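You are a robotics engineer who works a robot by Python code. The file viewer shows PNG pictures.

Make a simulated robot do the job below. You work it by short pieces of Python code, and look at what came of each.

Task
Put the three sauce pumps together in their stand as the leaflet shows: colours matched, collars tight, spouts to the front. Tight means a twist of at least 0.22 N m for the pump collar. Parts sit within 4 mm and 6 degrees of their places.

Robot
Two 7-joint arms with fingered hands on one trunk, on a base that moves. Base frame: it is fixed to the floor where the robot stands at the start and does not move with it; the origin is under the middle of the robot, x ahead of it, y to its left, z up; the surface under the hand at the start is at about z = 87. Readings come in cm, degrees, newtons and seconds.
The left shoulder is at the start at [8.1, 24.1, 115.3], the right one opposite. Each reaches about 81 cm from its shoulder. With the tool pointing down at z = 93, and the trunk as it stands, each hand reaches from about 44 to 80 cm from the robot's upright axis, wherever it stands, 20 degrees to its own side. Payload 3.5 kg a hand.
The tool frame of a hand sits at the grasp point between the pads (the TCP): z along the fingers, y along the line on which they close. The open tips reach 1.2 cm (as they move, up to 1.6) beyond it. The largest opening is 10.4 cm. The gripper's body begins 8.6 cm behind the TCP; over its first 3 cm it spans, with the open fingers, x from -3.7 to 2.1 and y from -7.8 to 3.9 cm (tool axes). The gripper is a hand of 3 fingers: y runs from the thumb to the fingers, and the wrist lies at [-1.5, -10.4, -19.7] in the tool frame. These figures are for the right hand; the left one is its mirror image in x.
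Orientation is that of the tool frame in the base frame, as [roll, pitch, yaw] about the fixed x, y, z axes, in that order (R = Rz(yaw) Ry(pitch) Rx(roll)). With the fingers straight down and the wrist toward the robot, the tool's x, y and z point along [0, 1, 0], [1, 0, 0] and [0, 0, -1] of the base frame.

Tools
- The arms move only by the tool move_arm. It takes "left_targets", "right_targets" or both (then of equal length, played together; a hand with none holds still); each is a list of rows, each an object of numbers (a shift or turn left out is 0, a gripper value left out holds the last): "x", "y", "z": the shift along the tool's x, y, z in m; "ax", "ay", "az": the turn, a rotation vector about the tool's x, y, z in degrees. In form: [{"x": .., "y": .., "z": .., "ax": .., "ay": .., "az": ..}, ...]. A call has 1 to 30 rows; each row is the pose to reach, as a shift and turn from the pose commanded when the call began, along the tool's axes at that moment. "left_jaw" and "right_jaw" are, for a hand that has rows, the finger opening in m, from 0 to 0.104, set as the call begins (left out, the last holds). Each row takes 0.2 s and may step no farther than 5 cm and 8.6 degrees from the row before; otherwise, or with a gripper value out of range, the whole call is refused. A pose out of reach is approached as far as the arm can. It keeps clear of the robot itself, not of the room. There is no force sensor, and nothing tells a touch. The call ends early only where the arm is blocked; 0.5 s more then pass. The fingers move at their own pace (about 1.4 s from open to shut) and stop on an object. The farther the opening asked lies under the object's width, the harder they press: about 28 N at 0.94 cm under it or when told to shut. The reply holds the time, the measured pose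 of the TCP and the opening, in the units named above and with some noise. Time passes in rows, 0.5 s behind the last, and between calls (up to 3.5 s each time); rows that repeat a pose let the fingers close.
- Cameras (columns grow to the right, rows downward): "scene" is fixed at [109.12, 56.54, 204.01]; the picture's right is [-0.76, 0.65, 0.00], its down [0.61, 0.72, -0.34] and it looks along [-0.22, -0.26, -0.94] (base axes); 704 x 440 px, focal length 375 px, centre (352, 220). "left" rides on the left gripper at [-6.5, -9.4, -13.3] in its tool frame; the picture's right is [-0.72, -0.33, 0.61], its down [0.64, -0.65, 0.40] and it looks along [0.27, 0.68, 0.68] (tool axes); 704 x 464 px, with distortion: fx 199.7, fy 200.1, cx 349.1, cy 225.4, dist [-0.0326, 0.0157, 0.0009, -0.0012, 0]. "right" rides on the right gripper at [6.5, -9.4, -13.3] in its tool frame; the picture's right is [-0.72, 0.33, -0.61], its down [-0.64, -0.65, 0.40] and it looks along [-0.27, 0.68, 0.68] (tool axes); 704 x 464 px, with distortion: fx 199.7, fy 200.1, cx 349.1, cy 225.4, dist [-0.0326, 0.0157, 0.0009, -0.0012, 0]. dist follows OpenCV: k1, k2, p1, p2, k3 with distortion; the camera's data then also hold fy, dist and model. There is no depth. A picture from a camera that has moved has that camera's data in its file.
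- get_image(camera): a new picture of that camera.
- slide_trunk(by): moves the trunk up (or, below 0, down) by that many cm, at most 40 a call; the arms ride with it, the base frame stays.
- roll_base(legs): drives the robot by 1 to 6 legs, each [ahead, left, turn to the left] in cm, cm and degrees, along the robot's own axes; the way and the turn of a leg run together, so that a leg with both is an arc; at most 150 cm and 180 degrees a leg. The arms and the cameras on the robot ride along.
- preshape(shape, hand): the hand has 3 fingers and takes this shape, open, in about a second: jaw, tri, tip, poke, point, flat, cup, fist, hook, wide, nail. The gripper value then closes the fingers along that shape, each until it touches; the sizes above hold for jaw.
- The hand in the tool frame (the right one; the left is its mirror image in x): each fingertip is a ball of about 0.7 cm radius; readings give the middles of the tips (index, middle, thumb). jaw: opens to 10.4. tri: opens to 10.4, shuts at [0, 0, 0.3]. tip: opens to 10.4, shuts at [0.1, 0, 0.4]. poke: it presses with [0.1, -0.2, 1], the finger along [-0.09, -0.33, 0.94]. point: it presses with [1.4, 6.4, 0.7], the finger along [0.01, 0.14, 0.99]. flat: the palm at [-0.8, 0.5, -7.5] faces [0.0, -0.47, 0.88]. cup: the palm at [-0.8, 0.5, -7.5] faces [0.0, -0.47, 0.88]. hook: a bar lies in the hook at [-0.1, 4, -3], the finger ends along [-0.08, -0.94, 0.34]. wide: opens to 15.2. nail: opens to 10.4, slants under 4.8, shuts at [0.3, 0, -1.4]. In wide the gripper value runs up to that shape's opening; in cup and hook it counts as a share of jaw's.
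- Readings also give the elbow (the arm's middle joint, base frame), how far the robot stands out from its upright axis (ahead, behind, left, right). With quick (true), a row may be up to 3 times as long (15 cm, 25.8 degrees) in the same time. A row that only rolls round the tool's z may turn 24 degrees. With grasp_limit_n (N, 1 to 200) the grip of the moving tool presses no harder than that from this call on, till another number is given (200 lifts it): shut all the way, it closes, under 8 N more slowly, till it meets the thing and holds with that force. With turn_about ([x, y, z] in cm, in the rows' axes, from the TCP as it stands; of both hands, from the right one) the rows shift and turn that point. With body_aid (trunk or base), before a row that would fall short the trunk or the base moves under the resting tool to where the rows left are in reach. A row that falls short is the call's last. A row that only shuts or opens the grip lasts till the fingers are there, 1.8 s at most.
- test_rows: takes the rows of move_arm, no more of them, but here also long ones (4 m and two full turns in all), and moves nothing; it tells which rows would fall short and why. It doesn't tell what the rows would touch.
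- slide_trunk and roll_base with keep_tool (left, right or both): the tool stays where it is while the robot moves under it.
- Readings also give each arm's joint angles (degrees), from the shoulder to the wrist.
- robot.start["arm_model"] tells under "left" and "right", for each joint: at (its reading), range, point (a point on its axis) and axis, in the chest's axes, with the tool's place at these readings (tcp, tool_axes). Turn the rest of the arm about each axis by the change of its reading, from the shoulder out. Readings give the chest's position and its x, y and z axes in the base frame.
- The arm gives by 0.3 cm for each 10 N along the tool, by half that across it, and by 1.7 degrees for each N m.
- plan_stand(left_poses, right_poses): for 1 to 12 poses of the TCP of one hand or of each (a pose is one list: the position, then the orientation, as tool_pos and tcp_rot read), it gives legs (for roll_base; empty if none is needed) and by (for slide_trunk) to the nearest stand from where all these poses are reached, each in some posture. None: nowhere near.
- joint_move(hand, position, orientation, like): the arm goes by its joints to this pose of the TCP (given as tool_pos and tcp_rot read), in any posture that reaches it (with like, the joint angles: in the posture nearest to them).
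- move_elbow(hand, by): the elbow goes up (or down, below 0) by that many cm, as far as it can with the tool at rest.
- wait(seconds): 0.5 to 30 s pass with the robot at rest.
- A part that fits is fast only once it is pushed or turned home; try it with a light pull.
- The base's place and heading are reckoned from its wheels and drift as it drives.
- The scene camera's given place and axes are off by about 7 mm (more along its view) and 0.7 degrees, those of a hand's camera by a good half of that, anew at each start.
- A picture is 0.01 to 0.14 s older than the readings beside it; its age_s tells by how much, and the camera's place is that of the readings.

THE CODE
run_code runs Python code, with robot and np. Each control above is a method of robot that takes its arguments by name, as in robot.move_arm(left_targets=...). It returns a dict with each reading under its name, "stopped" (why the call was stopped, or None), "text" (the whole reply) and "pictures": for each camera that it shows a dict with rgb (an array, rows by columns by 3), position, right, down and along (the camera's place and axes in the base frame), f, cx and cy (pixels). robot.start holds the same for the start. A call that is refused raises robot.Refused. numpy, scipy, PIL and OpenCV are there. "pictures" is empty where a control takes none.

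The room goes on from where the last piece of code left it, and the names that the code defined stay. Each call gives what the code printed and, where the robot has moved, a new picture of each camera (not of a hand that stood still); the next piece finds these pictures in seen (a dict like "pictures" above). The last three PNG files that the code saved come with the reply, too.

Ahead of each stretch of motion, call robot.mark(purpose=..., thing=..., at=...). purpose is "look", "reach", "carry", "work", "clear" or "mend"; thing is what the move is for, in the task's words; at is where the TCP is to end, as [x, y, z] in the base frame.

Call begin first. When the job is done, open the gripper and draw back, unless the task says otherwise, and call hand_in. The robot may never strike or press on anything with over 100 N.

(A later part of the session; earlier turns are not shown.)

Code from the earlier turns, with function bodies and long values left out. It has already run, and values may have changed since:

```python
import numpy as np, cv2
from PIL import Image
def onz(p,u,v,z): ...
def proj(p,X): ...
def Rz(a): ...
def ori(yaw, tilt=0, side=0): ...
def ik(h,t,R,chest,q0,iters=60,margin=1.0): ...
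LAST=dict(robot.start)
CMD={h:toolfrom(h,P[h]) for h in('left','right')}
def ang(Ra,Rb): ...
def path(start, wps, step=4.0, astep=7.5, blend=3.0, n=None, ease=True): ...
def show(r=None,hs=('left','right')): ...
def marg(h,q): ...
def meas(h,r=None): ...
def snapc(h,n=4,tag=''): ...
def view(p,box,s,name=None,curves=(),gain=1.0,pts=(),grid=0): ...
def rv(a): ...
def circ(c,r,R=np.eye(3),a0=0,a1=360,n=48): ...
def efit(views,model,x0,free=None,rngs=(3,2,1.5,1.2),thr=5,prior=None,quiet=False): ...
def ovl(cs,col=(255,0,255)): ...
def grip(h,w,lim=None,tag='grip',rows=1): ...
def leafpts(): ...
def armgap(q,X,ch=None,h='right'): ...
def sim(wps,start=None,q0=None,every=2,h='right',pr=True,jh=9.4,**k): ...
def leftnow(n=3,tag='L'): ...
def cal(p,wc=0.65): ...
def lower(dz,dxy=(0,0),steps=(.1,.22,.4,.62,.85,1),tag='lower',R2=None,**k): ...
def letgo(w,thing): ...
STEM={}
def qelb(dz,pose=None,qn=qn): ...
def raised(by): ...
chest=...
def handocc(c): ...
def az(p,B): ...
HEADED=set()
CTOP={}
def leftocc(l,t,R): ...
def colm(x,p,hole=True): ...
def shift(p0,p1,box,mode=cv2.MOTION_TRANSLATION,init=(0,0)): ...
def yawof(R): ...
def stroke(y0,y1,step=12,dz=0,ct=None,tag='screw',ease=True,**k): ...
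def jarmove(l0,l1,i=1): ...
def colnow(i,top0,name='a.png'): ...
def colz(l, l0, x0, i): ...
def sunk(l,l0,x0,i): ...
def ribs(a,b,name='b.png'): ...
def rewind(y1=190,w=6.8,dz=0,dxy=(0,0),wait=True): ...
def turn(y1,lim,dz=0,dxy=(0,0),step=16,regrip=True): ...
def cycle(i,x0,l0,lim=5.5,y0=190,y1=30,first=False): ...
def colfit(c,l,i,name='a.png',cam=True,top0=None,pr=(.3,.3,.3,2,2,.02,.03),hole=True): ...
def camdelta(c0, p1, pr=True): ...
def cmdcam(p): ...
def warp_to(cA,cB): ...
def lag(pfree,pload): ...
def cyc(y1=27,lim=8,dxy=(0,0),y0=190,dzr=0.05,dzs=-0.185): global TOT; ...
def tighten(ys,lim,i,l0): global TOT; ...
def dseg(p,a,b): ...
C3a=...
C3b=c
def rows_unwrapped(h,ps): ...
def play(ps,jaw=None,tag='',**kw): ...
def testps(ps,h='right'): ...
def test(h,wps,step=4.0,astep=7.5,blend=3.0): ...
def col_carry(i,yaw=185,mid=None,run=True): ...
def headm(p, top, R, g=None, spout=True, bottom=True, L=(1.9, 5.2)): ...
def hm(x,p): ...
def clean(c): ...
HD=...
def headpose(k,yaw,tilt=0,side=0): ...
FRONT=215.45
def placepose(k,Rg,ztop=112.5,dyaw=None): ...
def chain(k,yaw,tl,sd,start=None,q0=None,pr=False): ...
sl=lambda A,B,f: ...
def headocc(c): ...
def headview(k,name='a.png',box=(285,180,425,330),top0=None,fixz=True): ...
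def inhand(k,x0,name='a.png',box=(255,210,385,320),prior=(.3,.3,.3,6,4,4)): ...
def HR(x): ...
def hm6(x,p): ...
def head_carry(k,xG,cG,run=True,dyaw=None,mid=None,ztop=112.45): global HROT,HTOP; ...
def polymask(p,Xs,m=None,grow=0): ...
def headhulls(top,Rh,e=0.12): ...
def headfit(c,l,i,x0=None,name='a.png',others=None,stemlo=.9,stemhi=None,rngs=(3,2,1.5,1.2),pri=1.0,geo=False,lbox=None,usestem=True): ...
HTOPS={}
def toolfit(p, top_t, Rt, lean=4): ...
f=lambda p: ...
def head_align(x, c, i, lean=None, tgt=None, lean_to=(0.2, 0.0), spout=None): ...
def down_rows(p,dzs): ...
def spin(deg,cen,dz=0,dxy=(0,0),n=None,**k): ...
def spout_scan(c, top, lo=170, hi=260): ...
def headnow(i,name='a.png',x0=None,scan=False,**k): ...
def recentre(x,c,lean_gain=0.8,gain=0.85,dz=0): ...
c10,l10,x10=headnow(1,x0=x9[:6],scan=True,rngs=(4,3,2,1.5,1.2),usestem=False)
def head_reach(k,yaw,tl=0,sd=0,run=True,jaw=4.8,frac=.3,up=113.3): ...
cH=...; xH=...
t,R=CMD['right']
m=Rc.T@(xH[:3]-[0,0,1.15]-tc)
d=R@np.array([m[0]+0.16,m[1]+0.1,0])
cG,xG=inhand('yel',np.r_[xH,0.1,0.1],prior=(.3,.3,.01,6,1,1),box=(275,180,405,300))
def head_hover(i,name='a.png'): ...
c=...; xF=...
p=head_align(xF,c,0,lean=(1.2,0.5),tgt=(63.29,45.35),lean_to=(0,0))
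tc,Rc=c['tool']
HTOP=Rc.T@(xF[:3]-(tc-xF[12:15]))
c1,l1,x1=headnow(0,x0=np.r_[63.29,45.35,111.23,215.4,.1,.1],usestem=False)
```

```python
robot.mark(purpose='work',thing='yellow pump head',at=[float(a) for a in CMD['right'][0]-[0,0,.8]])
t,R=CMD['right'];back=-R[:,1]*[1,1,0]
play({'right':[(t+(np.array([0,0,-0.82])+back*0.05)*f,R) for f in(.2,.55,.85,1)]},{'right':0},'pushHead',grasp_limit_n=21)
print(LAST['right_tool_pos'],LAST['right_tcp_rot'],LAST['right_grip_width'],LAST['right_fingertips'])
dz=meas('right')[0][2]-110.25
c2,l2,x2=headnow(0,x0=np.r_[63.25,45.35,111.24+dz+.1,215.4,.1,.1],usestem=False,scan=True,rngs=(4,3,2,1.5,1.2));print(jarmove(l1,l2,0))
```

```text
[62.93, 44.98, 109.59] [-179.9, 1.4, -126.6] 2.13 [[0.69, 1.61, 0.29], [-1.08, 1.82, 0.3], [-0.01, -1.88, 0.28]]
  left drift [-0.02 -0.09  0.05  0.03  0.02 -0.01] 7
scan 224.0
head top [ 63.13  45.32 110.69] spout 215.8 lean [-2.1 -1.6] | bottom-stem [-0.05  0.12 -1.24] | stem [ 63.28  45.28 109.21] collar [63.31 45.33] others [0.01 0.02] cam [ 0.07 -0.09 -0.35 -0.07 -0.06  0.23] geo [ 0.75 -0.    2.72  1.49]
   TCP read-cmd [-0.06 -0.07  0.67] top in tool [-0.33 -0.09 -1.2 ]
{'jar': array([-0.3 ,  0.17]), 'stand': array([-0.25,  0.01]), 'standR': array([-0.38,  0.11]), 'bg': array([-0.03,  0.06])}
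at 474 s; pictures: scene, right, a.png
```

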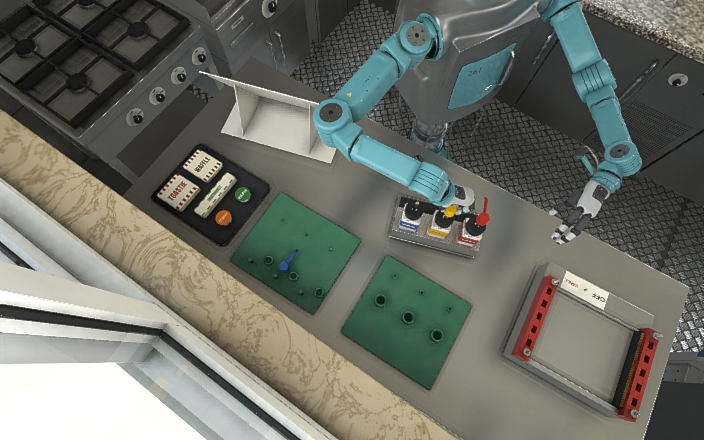

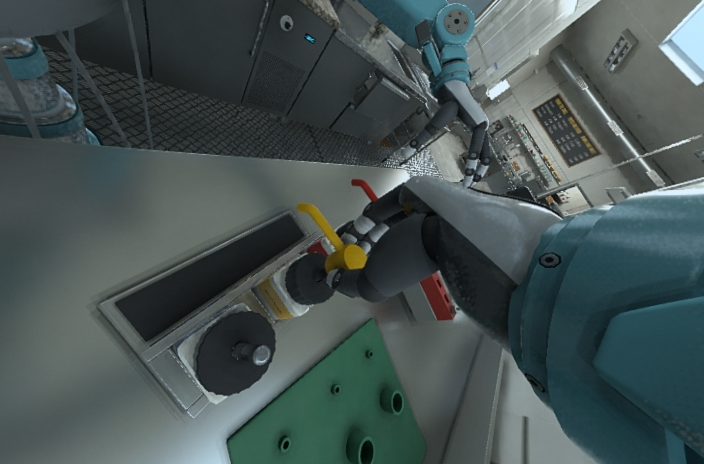

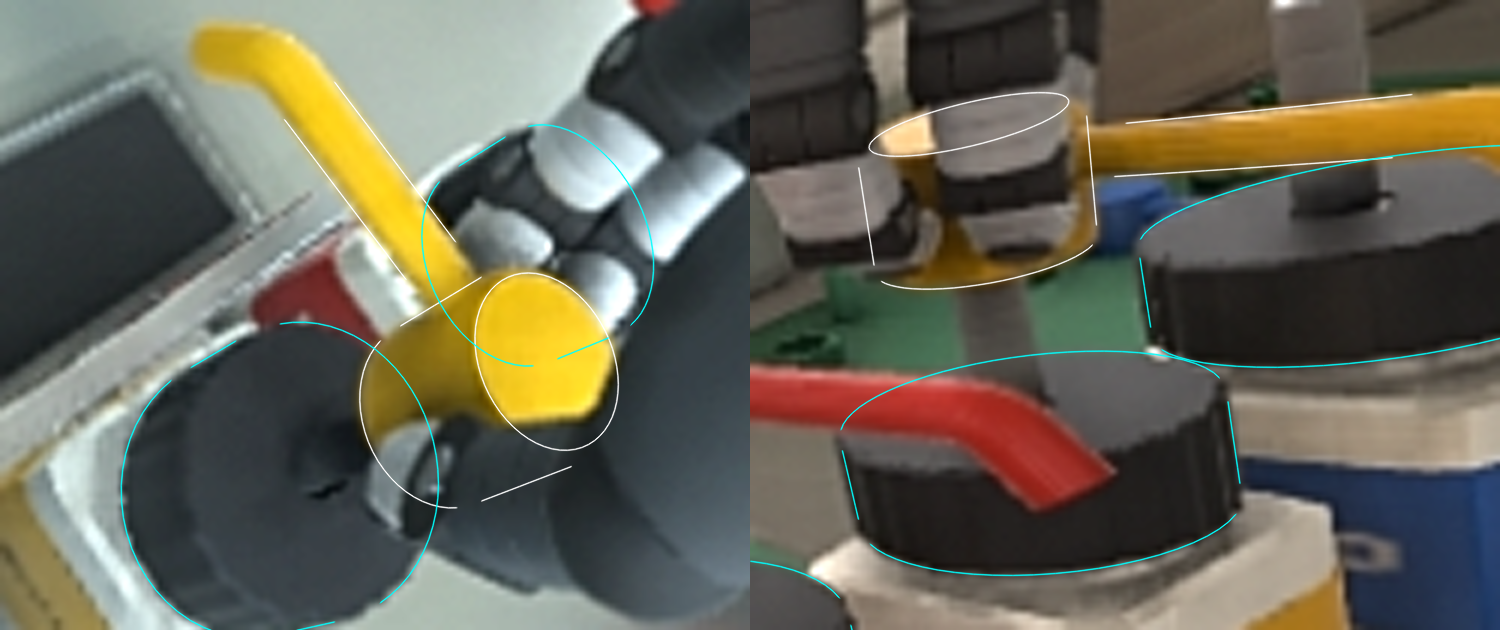

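```python
t,R=CMD['right'];play({'right':[(t+np.array([0.1,0.0,0.62])*f,R) for f in(.5,1)]},{'right':0},'unload',grasp_limit_n=10)
letgo(4.8,'yellow pump head');print(LAST['right_fingertips'])
c10,l11,x11=headnow(0,x0=x2[:6]+[.1,0,0,0,0,0],rngs=(4,3,2,1.5,1.2),usestem=False);print(jarmove(l1,l11,0))
```

```text
[[0.6, 3.15, 0.41], [-1.08, 3.14, 0.36], [-0.03, -3.17, 0.35]]
  left drift [ 0.02 -0.04  0.02  0.03  0.02 -0.01] 7
head top [ 63.3   45.29 110.66] spout 215.8 lean [-0.9 -2. ] | bottom-stem [ 0.07  0.1  -1.26] | stem [ 63.28  45.28 109.21] collar [63.31 45.33] others [0.01 0.02] cam [-0.07 -0.06  0.08 -0.05 -0.35  0.16] geo [0.75 0.   2.72 1.49]
   TCP read-cmd [ 0.04  0.07 -0.11] top in tool [-0.23 -0.05 -1.22]
{'jar': array([0.69, 0.09]), 'stand': array([0.63, 0.26]), 'standR': array([0.98, 0.2 ]), 'bg': array([ 0.11, -0.  ])}
at 476 s; pictures: scene, right, a.png
```

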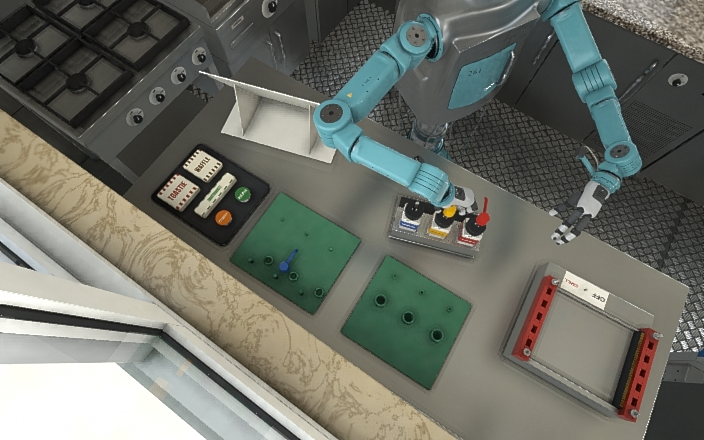

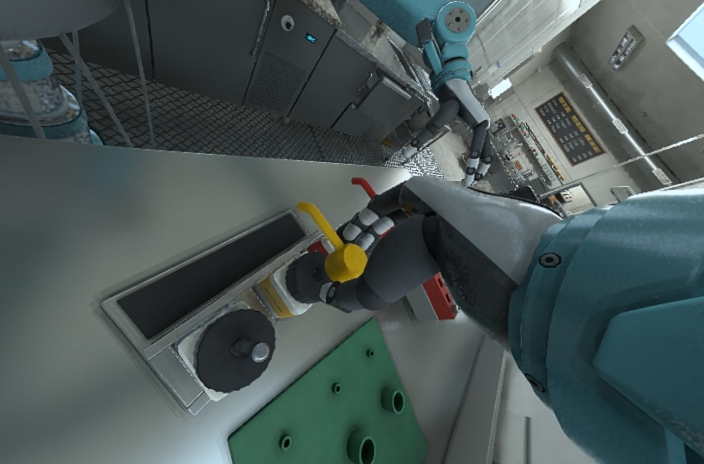

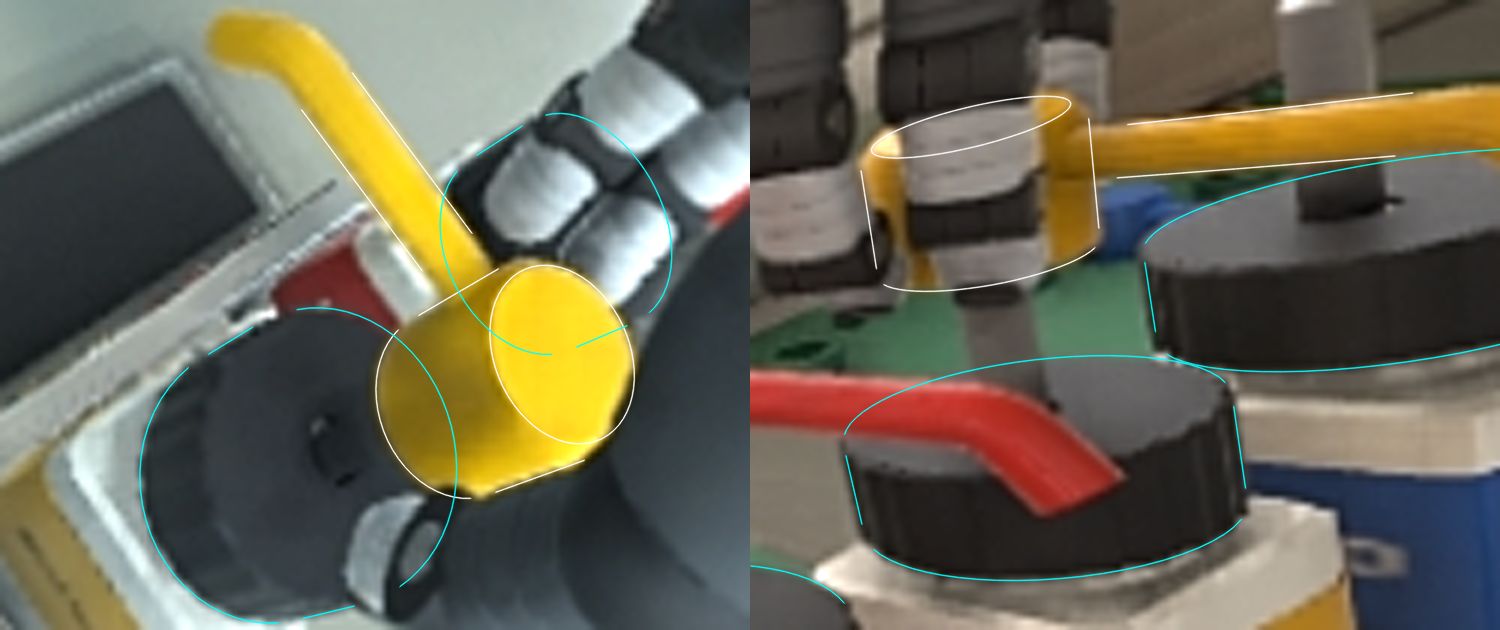

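```python
HEADED.add(0);HTOPS[0]=x11[:6].copy();CTOP[0]=np.r_[x11[8:10],104.35];STEM[0]=np.r_[63.3,45.33,109.21]
x=efit([cG],lambda x,p:headm(p,x[:3],Rz(x[3])),np.r_[HD['blue'][0],HD['blue'][1]],free=[0,1,3],rngs=(5,3,2,1.5,1.2))
for a in((67,0,-10),(68,0,-12),(68,0,-15),(67,4,-12)):
    print(a);head_reach('blue',*a,run=False,frac=.4)
```

```text
fit [107.21, 23.64, 90.62, 198.47] n 123 mad 0.1 sd [0.01, 0.01, 0.24]
(67, 0, -10)
rows 17 max err 0.02 min leaf 5.9 min jars 15.4 min margin 1.0 q end [ 48.  80. -88.  32. 163. -33. -74.]
[[63.1, 45.0, 110.5], [63.2, 45.0, 112.4], [66.0, 43.6, 113.3], [69.6, 41.9, 113.3]]
19 every row is in reach
(68, 0, -12)
rows 17 max err 0.02 min leaf 6.0 min jars 15.4 min margin 1.0 q end [ 49.  81. -90.  36. 163. -30. -75.]
[[63.1, 45.0, 110.5], [63.2, 45.0, 112.4], [66.0, 43.7, 113.3], [69.6, 41.9, 113.3]]
19 every row is in reach
(68, 0, -15)
rows 17 max err 0.01 min leaf 6.5 min jars 15.4 min margin 1.0 q end [  57.   83. -100.   43.  163.  -23.  -75.]
[[63.1, 45.0, 110.5], [63.2, 45.0, 112.4], [66.0, 43.6, 113.3], [69.6, 41.9, 113.3]]
19 every row is in reach
(67, 4, -12)
rows 17 max err 0.02 min leaf 5.1 min jars 15.4 min margin 1.0 q end [ 24.  83. -61.  41. 163. -26. -78.]
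[[63.1, 45.0, 110.5], [63.2, 45.0, 112.4], [66.0, 43.6, 113.3], [69.6, 41.9, 113.3]]
19 every row is in reach
at 476 s; pictures: scene
```

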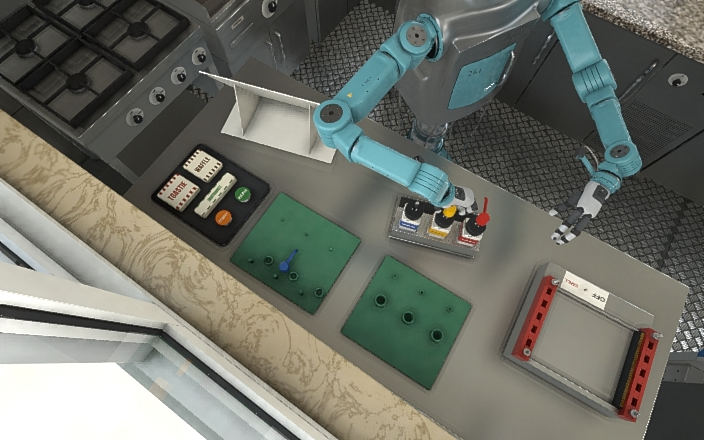

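```python
vs=[cG,cH,C3a,C3b]
def ringm(x,p):
    a=az(p,x[:3]);return [circ(x[:3],x[3],a0=a+95,a1=a+265,n=30),circ(x[:3],x[4],n=40)]
xr=efit(vs,ringm,[106.6,27.8,89.2,1.3,1.0],rngs=(8,5,3,2,1.5));
xb=efit(vs,lambda x,p:headm(p,x[:3],Rz(x[3])),np.r_[HD['blue'][0],HD['blue'][1]],rngs=(5,3,2,1.5,1.2))
ims=[]
for c_ in vs:
    u=proj(c_,(xr[:3]+xb[:3])/2)[0];x0=int(np.clip(u[0]-70,0,560));y0=int(np.clip(u[1]-50,0,360))
    ims.append(view(c_,(x0,y0,x0+140,y0+100),5,None,ovl(ringm(xr,c_)+headm(c_,xb[:3],Rz(xb[3]))+[circ([110.7,24.5,91],.45),circ([110.7,24.5,88],.45)],(255,255,255)),1.8))
Image.fromarray(np.vstack([np.hstack(ims[:2]),np.hstack(ims[2:])])).save('a.png')
print('ring rel head',xr[:3]-xb[:3])
for yaw,sd in((62,-12),(65,-13),(68,-14)):
    R=ori(yaw,0,sd)
    for w,dy,dep in((4.8,0,1.15),(3.8,0,1.15),(3.8,-.25,1.15),(3.8,-.25,.9),(3.8,0,.85),(3.6,-.15,.95)):
        g=xb[:3]-[0,0,dep]-R@np.array([-.16,-.1-dy,.35]);gaps=[]
        for a in([.6,w/2+.7,.4],[-1.1,w/2+.7,.4]):
            for b in (a,np.array(a)+[0,.55,-.9]):
                P=g+R@np.array(b);gaps.append(np.hypot(max(np.hypot(*(P-xr[:3])[:2])-xr[3],0),max(P[2]-xr[2],0))-.75)
        print(yaw,w,dy,dep,np.round(gaps,2))
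```

```text
fit [106.88, 27.73, 88.96, 1.04, 1.04] n 270 mad 0.3 sd [0.03, 0.01, 0.03, 0.01, 0.01]
fit [107.23, 23.71, 90.63, 198.36] n 497 mad 0.26 sd [0.03, 0.01, 0.03, 0.14]
ring rel head [-0.34  4.02 -1.67]
62 4.8 0 1.15 [-0.22  0.48  1.43  1.71]
62 3.8 0 1.15 [-0.11  0.47  1.5   1.69]
62 3.8 -0.25 1.15 [0.   0.48 1.56 1.71]
62 3.8 -0.25 0.9 [0.14 0.72 1.64 1.87]
62 3.8 0 0.85 [0.08 0.76 1.6  1.89]
62 3.6 -0.15 0.95 [0.11 0.67 1.62 1.84]
65 4.8 0 1.15 [-0.35  0.43  1.27  1.56]
65 3.8 0 1.15 [-0.2   0.43  1.36  1.56]
65 3.8 -0.25 1.15 [-0.07  0.44  1.43  1.58]
65 3.8 -0.25 0.9 [0.07 0.69 1.52 1.76]
65 3.8 0 0.85 [0.01 0.73 1.47 1.77]
65 3.6 -0.15 0.95 [0.04 0.64 1.5  1.72]
68 4.8 0 1.15 [-0.44  0.41  1.12  1.42]
68 3.8 0 1.15 [-0.28  0.41  1.22  1.43]
68 3.8 -0.25 1.15 [-0.14  0.41  1.3   1.46]
68 3.8 -0.25 0.9 [0.01 0.66 1.4  1.64]
68 3.8 0 0.85 [-0.05  0.71  1.35  1.65]
68 3.6 -0.15 0.95 [-0.02  0.61  1.38  1.61]
at 476 s; pictures: a.png
```

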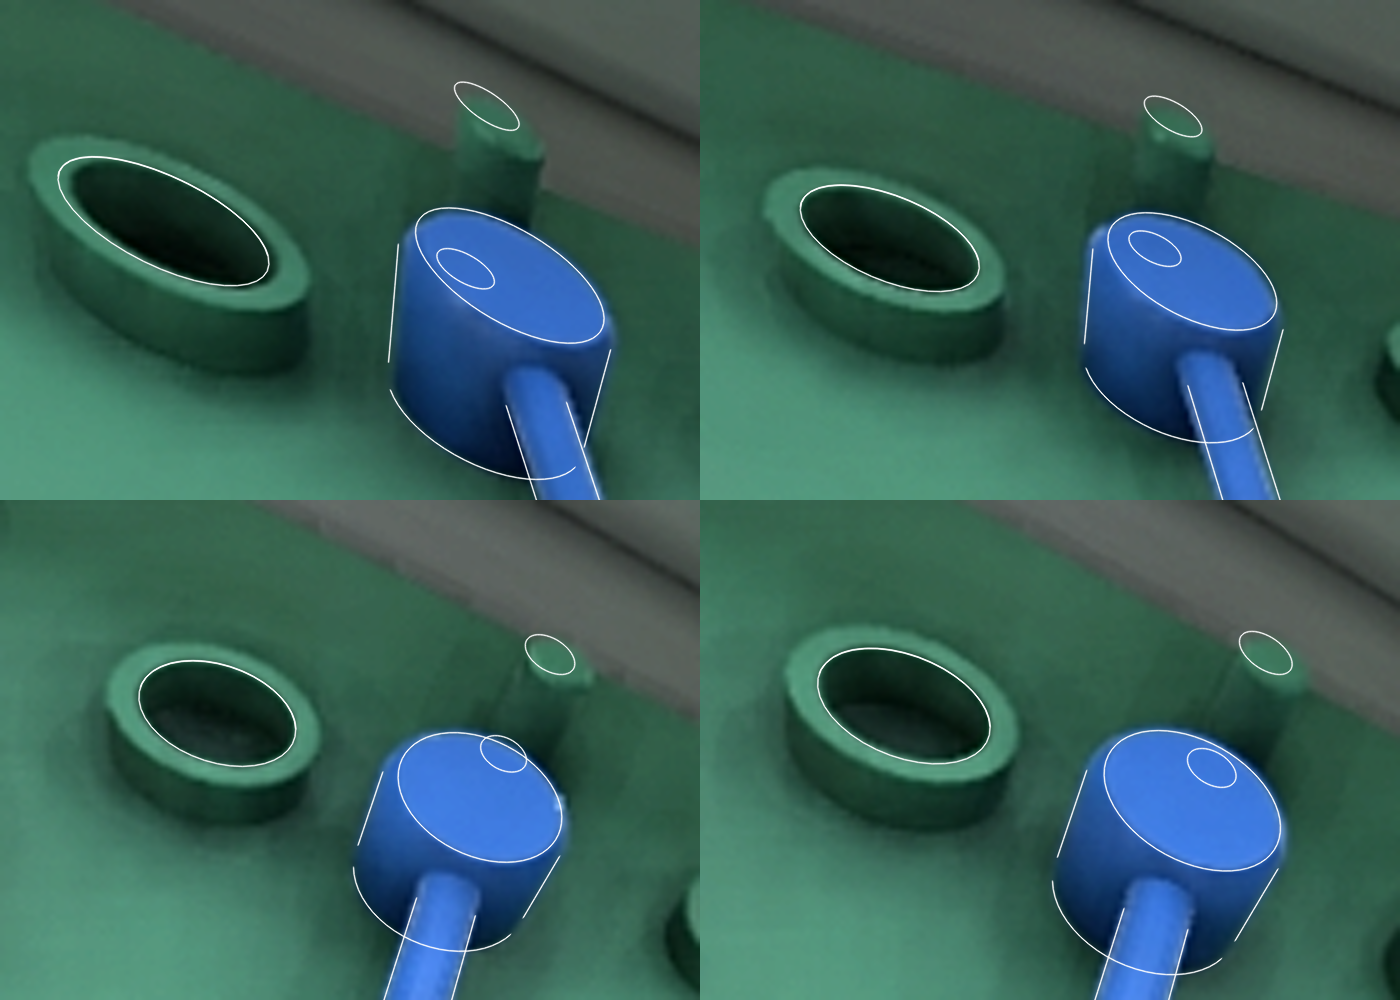

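```python
HD['blue']=(xb[:3].copy(),198.5)
def chain2(k,yaw,tl,sd,pr=False):
    t,R=CMD['right'];g,Rg=headpose(k,yaw,tl,sd);e,Rp=placepose(k,Rg);d=(g-t)*[1,1,0];d/=np.linalg.norm(d)
    y0=yawof(R)%360;f=lambda s:ori(y0+(yaw-y0)*s,tl*s,sd*s)
    w=[(np.r_[t[:2],113.3],R),(np.r_[(t+d*20)[:2],113.3],f(.45)),(g-d*3+[0,0,9],f(.95)),(g+[0,0,3.5],Rg),(g,Rg)]
    q=np.array(LAST['right_joint angles']);ch=chest();res=[]
    dy=FRONT-HD[k][1];f2=lambda s:Rz(dy*s)@Rg
    w2=[(g+[0,0,7],f2(.08)),((g+e)/2*[1,1,0]+[0,0,113],f2(.8)),(e+[0,0,2.0],Rp),(e,Rp),(e-[0,0,2.8],Rp)]
    for s,ww in((CMD['right'],w),((g,Rg),w2)):
        mm=[];er=0;lf=99
        for t_,R_ in path(s,ww,blend=2):
            q,e_,pts=ik('right',t_,R_,ch,q);mm.append(marg('right',q));er=max(er,e_);lf=min(lf,armgap(q,leafpts()))
        mm=np.array(mm);res.append('err %.2f leaf %.1f marg %d (j%d) end %s'%(er,lf,mm.min(),mm.min(0).argmin()+1,q.round(0)))
    print((yaw,tl,sd),' | '.join(res))
for a in((-33,0,0),(-33,0,-10),(-33,0,10),(-33,-8,0),(-33,8,0),(-33,-8,-10),(-33,0,-18),(-33,0,18)): chain2('blue',*a)
for a in((64,0,-10),(64,0,-13)): chain2('blue',*a)
```

```text
(-33, 0, 0) err 0.02 leaf 8.1 marg 26 (j4) end [ 59.  66. -79.  29.  62. -61.  89.] | err 0.02 leaf 8.1 marg 1 (j6) end [ 129.   59. -130.  120.   82. -106.  149.]
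(-33, 0, -10) err 1.99 leaf 8.6 marg 1 (j4) end [ 65.  52. -46.   3.  28. -64.  70.] | err 1.42 leaf 4.4 marg 1 (j4) end [ 128.   54. -131.  111.   89. -107.  140.]
(-33, 0, 10) err 0.01 leaf 7.3 marg 32 (j4) end [ 58.  78. -87.  49.  62. -53. 108.] | err 0.02 leaf 7.6 marg 1 (j6) end [ 126.   65. -125.  128.   72. -108.  156.]
(-33, -8, 0) err 0.51 leaf 8.4 marg 9 (j4) end [ 60.  63. -73.  16.  70. -60.  74.] | err 0.03 leaf 8.6 marg 1 (j6) end [ 122.   67. -118.  119.   81. -107.  143.]
(-33, 8, 0) err 0.01 leaf 7.9 marg 27 (j4) end [ 58.  68. -82.  38.  53. -64. 101.] | err 0.02 leaf 7.9 marg 1 (j6) end [ 130.   52. -135.  120.   82. -107.  154.]
(-33, -8, -10) err 2.96 leaf 8.7 marg 2 (j4) end [ 64.  54. -20.   5.  13. -67.  61.] | err 14.42 leaf 11.2 marg 1 (j4) end [  94.   14.  132.    3. -163. -114.   69.]
(-33, 0, -18) err 3.76 leaf 8.6 marg 4 (j4) end [ 63.  51. -24.   7.   5. -71.  65.] | err 3.16 leaf 6.4 marg 1 (j6) end [ 127.   50. -133.  104.   94. -108.  133.]
(-33, 0, 18) err 0.01 leaf 7.2 marg 33 (j4) end [ 60.  83. -94.  58.  57. -45. 123.] | err 0.02 leaf 7.5 marg 1 (j6) end [ 122.   69. -121.  134.   64. -108.  162.]
(64, 0, -10) err 0.02 leaf 6.2 marg 1 (j5) end [ 52.  80. -94.  34. 163. -30. -70.] | err 0.02 leaf 6.8 marg 7 (j5) end [ 59.  94. -53. 136.  60. -68.  44.]
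(64, 0, -13) err 0.01 leaf 6.6 marg 2 (j5) end [  59.   83. -103.   41.  161.  -24.  -69.] | err 0.02 leaf 7.2 marg 6 (j4) end [ 69.  92. -63. 137.  57. -72.  44.]
at 476 s; pictures: none, as the robot has not moved
```

```python
if head_reach('blue',66,0,-10,frac=.4):
    cH,xH=headview('blue',box=(255,180,415,320));l=leftnow(3);print('yellow head shift',shift(l11,l,(590,140,660,175))[0],'red',shift(l10,l,(488,184,580,222))[0])
```

```text
rows 17 max err 0.02 min leaf 5.9 min jars 15.4 min margin 1.0 q end [ 48.  79. -89.  32. 163. -33. -73.]
[[63.1, 45.0, 110.5], [63.2, 45.0, 112.4], [66.1, 43.6, 113.3], [69.6, 41.9, 113.3]]
19 every row is in reach
t 480.3 stopped: None
  right [106.94, 23.7, 92.5] [-179.9, 10.0, 156.1] w 4.78 q [56.9, 84.9, -94.7, 39.5, 156.1, -31.6, -67.6] elbow [76.91, 5.9, 124.1] | cmd [107.02  23.76  92.6 ]
[[0.6, 3.15, 0.41], [-1.08, 3.14, 0.36], [-0.03, -3.17, 0.35]] 6.979949235434849
fit [107.21, 23.88, 90.63, 198.48] n 113 mad 0.09 sd [0.02, 0.01, 0.32]
head middle in tool [0.39 0.26 3.04] spout 198.5
  left drift [ 0.02 -0.04  0.01  0.04  0.01 -0.01] 7
yellow head shift [ 0.17 -0.15] red [0.1  0.11]
at 480 s; pictures: scene, right, a.png
```

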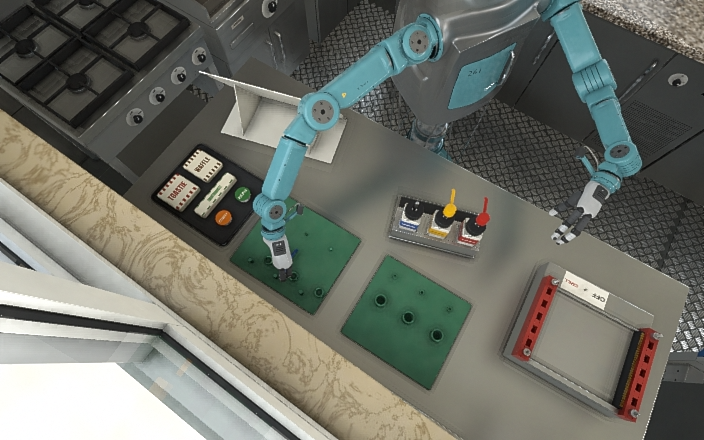

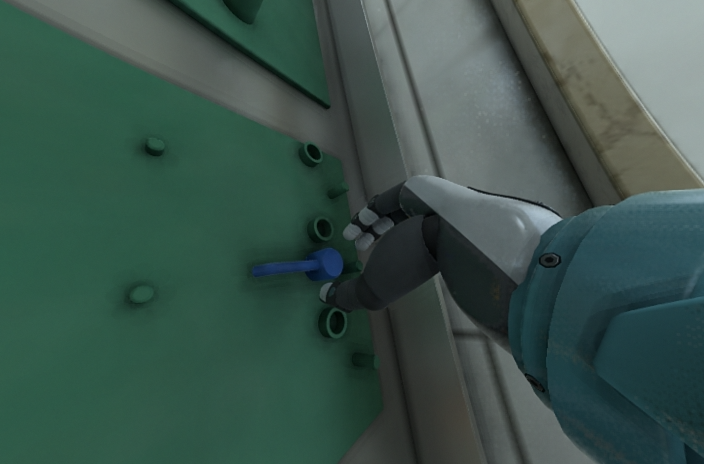

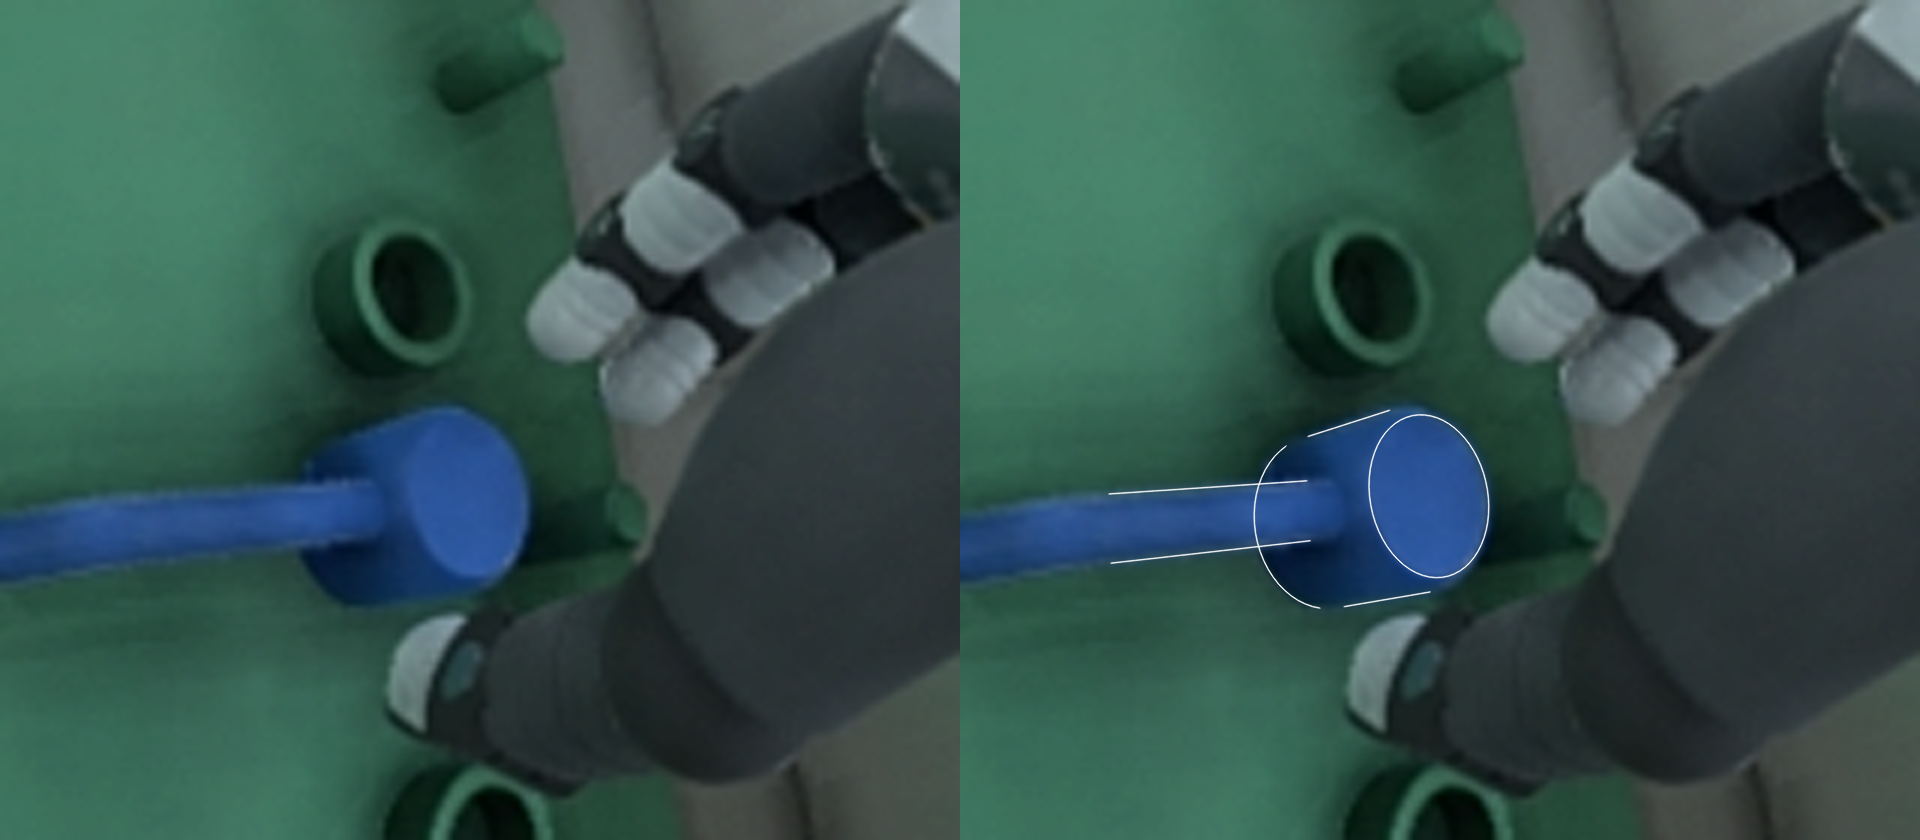

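```python
t,R=CMD['right'];tc,Rc=cH['tool'];HD['blue']=(xH[:3].copy(),xH[3]);m=Rc.T@(xH[:3]-[0,0,0.72]-tc);d=Rc@(m-np.array([-0.16,0.05,0.37]));print(d)
ps=[(t+np.r_[d[:2]*a,d[2]*b],R) for a,b in((.6,.25),(1,.6),(1,.88),(1,1))]
if testps(ps):
    play({'right':ps},{'right':3.8},'downHead');show(hs=['right']);print(LAST['right_fingertips'],armgap(np.array(LAST['right_joint angles']),leafpts()));cH2,xH2=headview('blue',box=(285,205,405,315))
    tc,Rc=cH2['tool'];ft=np.array(LAST['right_fingertips']);print('tips rel head top',[(tc+Rc@a-xH2[:3]).round(2) for a in ft])
```

```text
[ 0.02  0.22 -2.29]
4 every row is in reach
t 481.5 stopped: None
  right [107.06, 23.87, 90.54] [179.6, 10.0, 156.0] w 3.89 q [51.6, 80.3, -92.9, 33.0, 163.9, -32.4, -73.4] elbow [76.81, 7.63, 121.98] | cmd [107.04  23.98  90.3 ]
[[0.59, 2.46, 0.31], [-1.09, 2.57, 0.39], [0.02, -2.77, 0.23]] 6.188304748356857
fit [107.04, 23.76, 90.63, 199.15] n 107 mad 0.11 sd [0.02, 0.02, 0.27]
head middle in tool [ 0.07 -0.16  0.89] spout 199.2
tips rel head top [array([ 0.51,  2.64, -0.66]), array([ 2.07,  2.07, -0.45]), array([-1.12, -2.36, -0.5 ])]
at 481 s; pictures: scene, right, a.png
```

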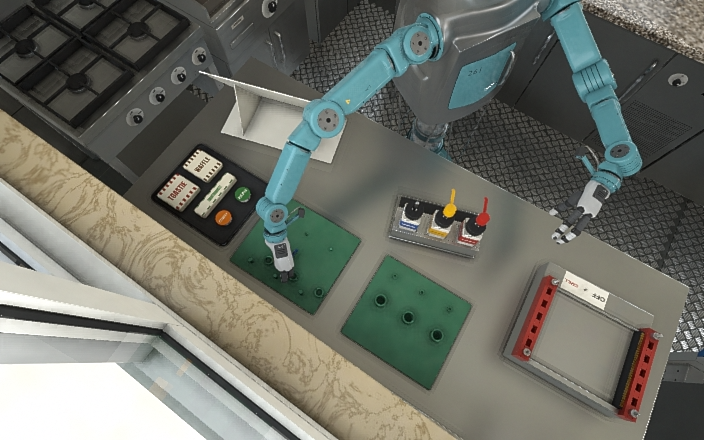

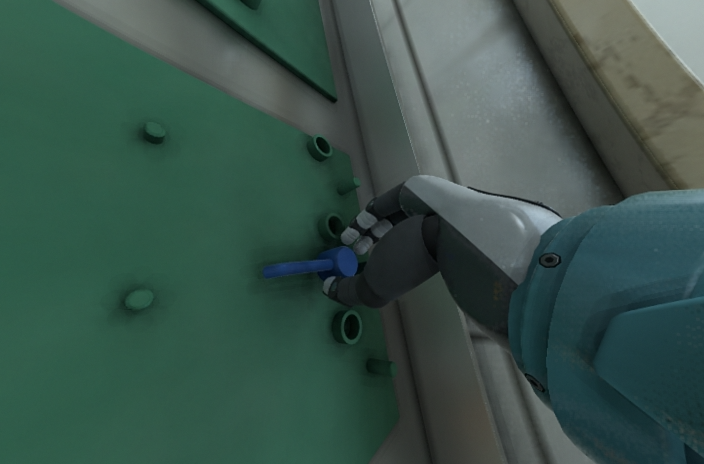

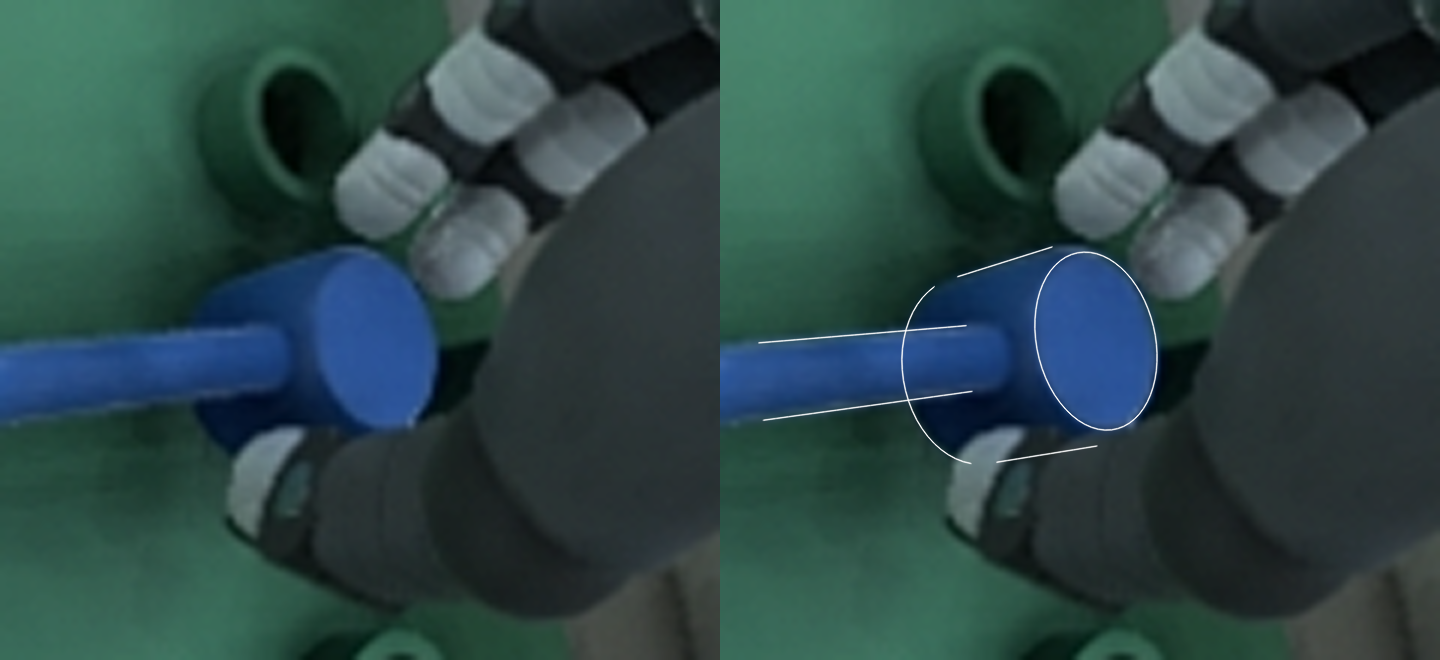

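```python
ZR=88.96
def rings(x,p): return [circ(np.r_[x[2*k:2*k+2],ZR],1.04,n=36) for k in range(3)]
r0=[onz(cH,313,153,ZR)[:2],onz(cH,322,228,ZR)[:2],onz(cH,336,323,ZR)[:2]];print(r0)
xr3=efit([cH],rings,np.concatenate(r0),rngs=(3,2,1.5,1.2))
def mod(x,p):
    cs=rings(xr3,p)+headm(p,xH[:3],Rz(xH[3]));D=rv(x[3:]);return [(X-p['position'])@D.T+p['position']+x[:3] for X in cs]
y=efit([cH2],mod,[0,0,-.15,0,0,0],rngs=(3,2,1.5,1.2),prior=(.4,.4,.4,.4,.4,.4))
tc,Rc=cH2['tool'];Di=rv(y[3:]).T;P=cH2['position'];Pt=P-Di@y[:3];tt=Pt+Di@(tc-P);Rt=Di@Rc
print('true TCP',tt,'cmd',CMD['right'][0],'tips rel head top',[(tt+Rt@a-xH[:3]).round(2) for a in ft],'head pt in tool',Rt.T@(xH[:3]-[0,0,.72]-tt))
print('ring rel head',xr3[2:4]-xH[:2])
view(cH2,(270,130,410,350),5,'a.png',ovl(mod(y,cH2),(255,255,255)),2.0);
t,R=CMD['right']
for a in((66,0,-10),(66,0,-13),(64,0,-13)):
    print(a,end=' ');test('right',[(t-[0,0,.35],ori(*a))]);sim([(t-[0,0,.35],ori(*a))],pr=False)
```

```text
[array([103.79,  36.86]), array([106.62,  27.81]), array([109.8 ,  18.68])]
fit [103.82, 37.14, 106.86, 27.96, 109.89, 18.78] n 108 mad 0.06 sd [0.02, 0.02, 0.02, 0.02, 0.02, 0.01]
fit [-0.01, -0.02, -0.14, -0.33, -0.03, 0.02] n 208 mad 0.08 sd [0.07, 0.04, 0.07, 0.11, 0.27, 0.08]
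true TCP [107.03  24.02  90.54] cmd [107.04  23.98  90.3 ] tips rel head top [array([ 0.34,  2.61, -0.48]), array([ 1.91,  2.03, -0.27]), array([-1.29, -2.4 , -0.34])] head pt in tool [-0.11 -0.06  0.65]
ring rel head [-0.35  4.08]
(66, 0, -10) 1 every row is in reach
rows 1 max err 0.0 min leaf 6.0 min jars 29.1 min margin 1.0 q end [ 50.  79. -90.  31. 163. -33. -73.]
(66, 0, -13) 1 every row is in reach
rows 1 max err 0.0 min leaf 6.3 min jars 30.5 min margin 4.0 q end [ 52.  82. -94.  38. 160. -26. -71.]
(64, 0, -13) 1 every row is in reach
rows 1 max err 0.01 min leaf 6.4 min jars 30.3 min margin 7.0 q end [ 54.  82. -96.  40. 157. -24. -67.]
at 481 s; pictures: scene, a.png
```

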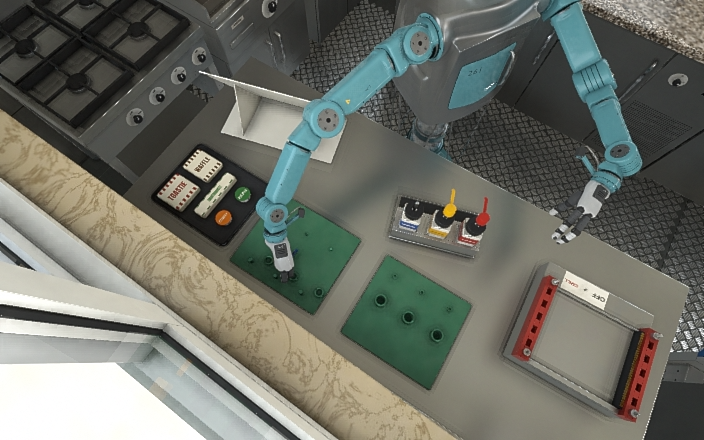

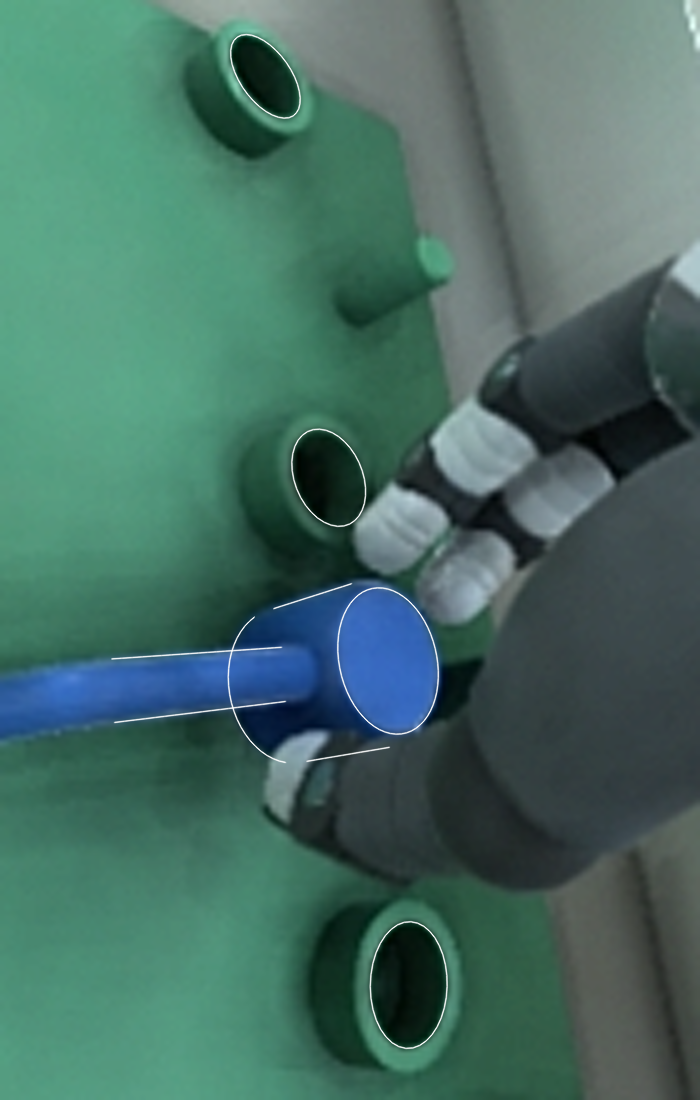

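```python
t,R=CMD['right'];R2=ori(65.5,0,-12.5);pc=np.array([-0.16,0,0.37]);t2=t+R@pc-R2@pc+R@np.array([0.05,-0.06,0])*[1,1,0]-[0,0,0.03]
play({'right':[((t+t2)/2,sl(R,R2,.5)),(t2,R2)]},tag='settle');show(hs=['right']);print(LAST['right_fingertips'])
def truecam(c,xH=xH):
    y=efit([c],mod,[0,0,0,0,0,0],rngs=(3,2,1.5,1.2),prior=(.4,.4,.4,.4,.4,.4))
    tc,Rc=c['tool'];Di=rv(y[3:]).T;P=c['position'];tt=P-Di@y[:3]+Di@(tc-P);Rt=Di@Rc;ft=np.array(LAST['right_fingertips'])
    print('true TCP',tt,'cmd',CMD['right'][0],'tips rel head top',[(tt+Rt@a-xH[:3]).round(2) for a in ft],'head pt in tool',Rt.T@(xH[:3]-[0,0,.72]-tt));return y
cH3=handocc(cal(snapc('right',4,'head')));y=truecam(cH3);view(cH3,(285,205,405,315),8,'a.png',ovl(mod(y,cH3),(255,255,255)),2.0);
```

```text
t 482.3 stopped: None
  right [106.98, 23.93, 90.56] [179.3, 12.2, 155.3] w 3.9 q [52.9, 83.1, -94.0, 40.1, 160.0, -26.2, -70.2] elbow [76.8, 6.81, 123.21] | cmd [106.95  23.95  90.26]
[[0.59, 2.46, 0.31], [-1.09, 2.57, 0.39], [0.02, -2.77, 0.23]]
fit [-0.01, -0.06, -0.14, -0.56, -0.02, 0.07] n 200 mad 0.11 sd [0.07, 0.04, 0.08, 0.12, 0.29, 0.08]
true TCP [106.97  24.11  90.53] cmd [106.95  23.95  90.26] tips rel head top [array([ 0.31,  2.69, -0.5 ]), array([ 1.87,  2.09, -0.22]), array([-1.37, -2.3 , -0.37])] head pt in tool [-0.18 -0.12  0.67]
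at 482 s; pictures: scene, a.png
```

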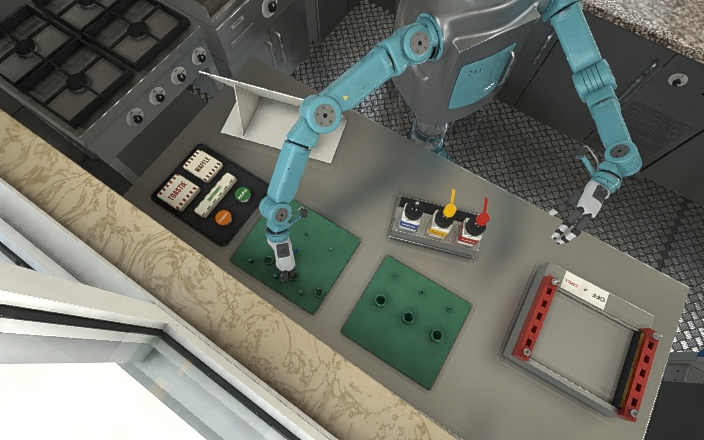

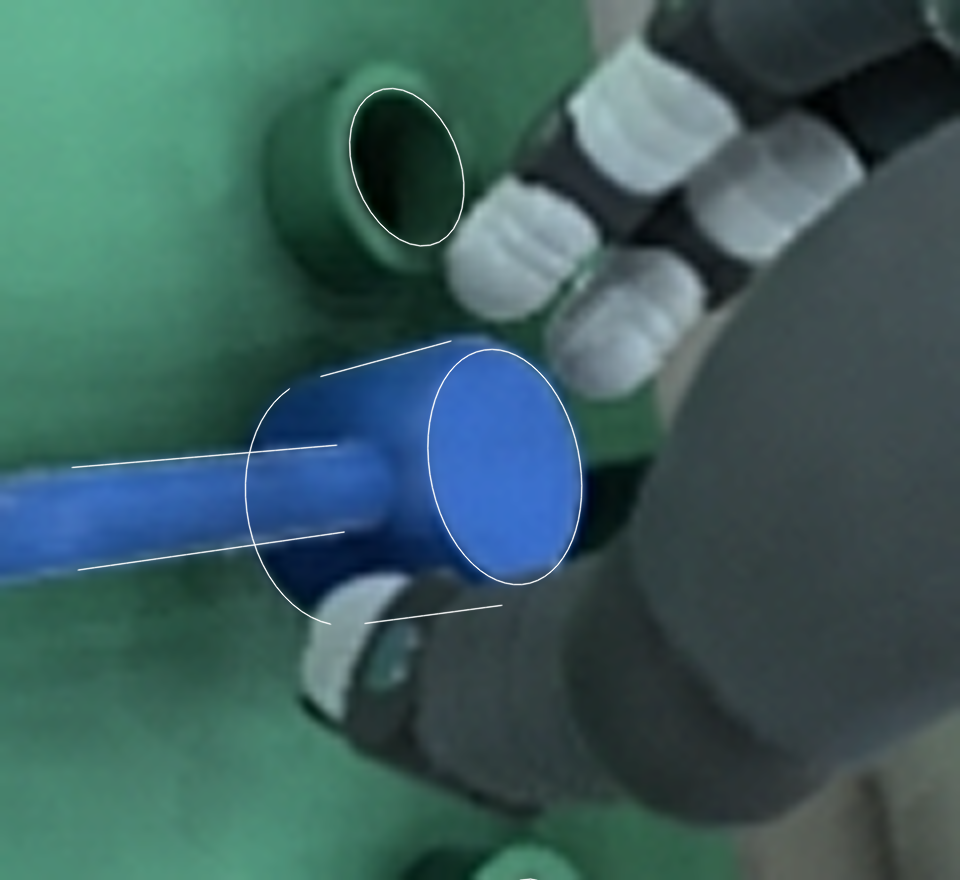

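```python
t,R=CMD['right'];R2=ori(60,0,-9);hp=xH[:3]-[0,0,.72]
t2=hp-R2@np.array([-0.16,-0.03,0.37])+[0.04,0.0,0.05];print(t2,t2-t);sim([(t2,R2)],pr=False)
ps=[((t+t2)/2+[0,0,.2],sl(R,R2,.55)),(t2+[0,0,.1],R2),(t2,R2)]
if testps(ps):
    play({'right':ps},{'right':3.25},'settle');show(hs=['right']);print(LAST['right_fingertips'])
    cH4=handocc(cal(snapc('right',4,'head')));y=truecam(cH4);view(cH4,(285,205,405,315),8,'a.png',ovl(mod(y,cH4),(255,255,255)),2.0)
```

```text
[107.08  24.01  90.3 ] [0.13 0.07 0.04]
rows 1 max err 0.0 min leaf 6.4 min jars 30.3 min margin 7.0 q end [ 55.  81. -96.  36. 157. -28. -62.]
3 every row is in reach
t 483.4 stopped: None
  right [107.06, 24.01, 90.2] [179.8, 9.1, 149.8] w 2.99 q [45.5, 81.2, -83.3, 36.8, 151.9, -27.9, -59.4] elbow [76.8, 6.85, 122.21] | cmd [107.08  24.01  90.3 ]
[[0.57, 2.07, 0.41], [-0.96, 2.1, 0.44], [0.01, -2.0, 0.2]]
fit [-0.04, 0.84, 0.73, -2.28, 1.51, -1.42] n 164 mad 0.21 sd [0.17, 0.06, 0.17, 0.23, 0.68, 0.1]
true TCP [107.32  23.98  90.02] cmd [107.08  24.01  90.3 ] tips rel head top [array([ 0.68,  2.17, -1.  ]), array([ 2.02,  1.46, -0.79]), array([-0.82, -1.66, -0.91])] head pt in tool [ 0.07 -0.14  0.09]
at 483 s; pictures: scene, right, a.png
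```

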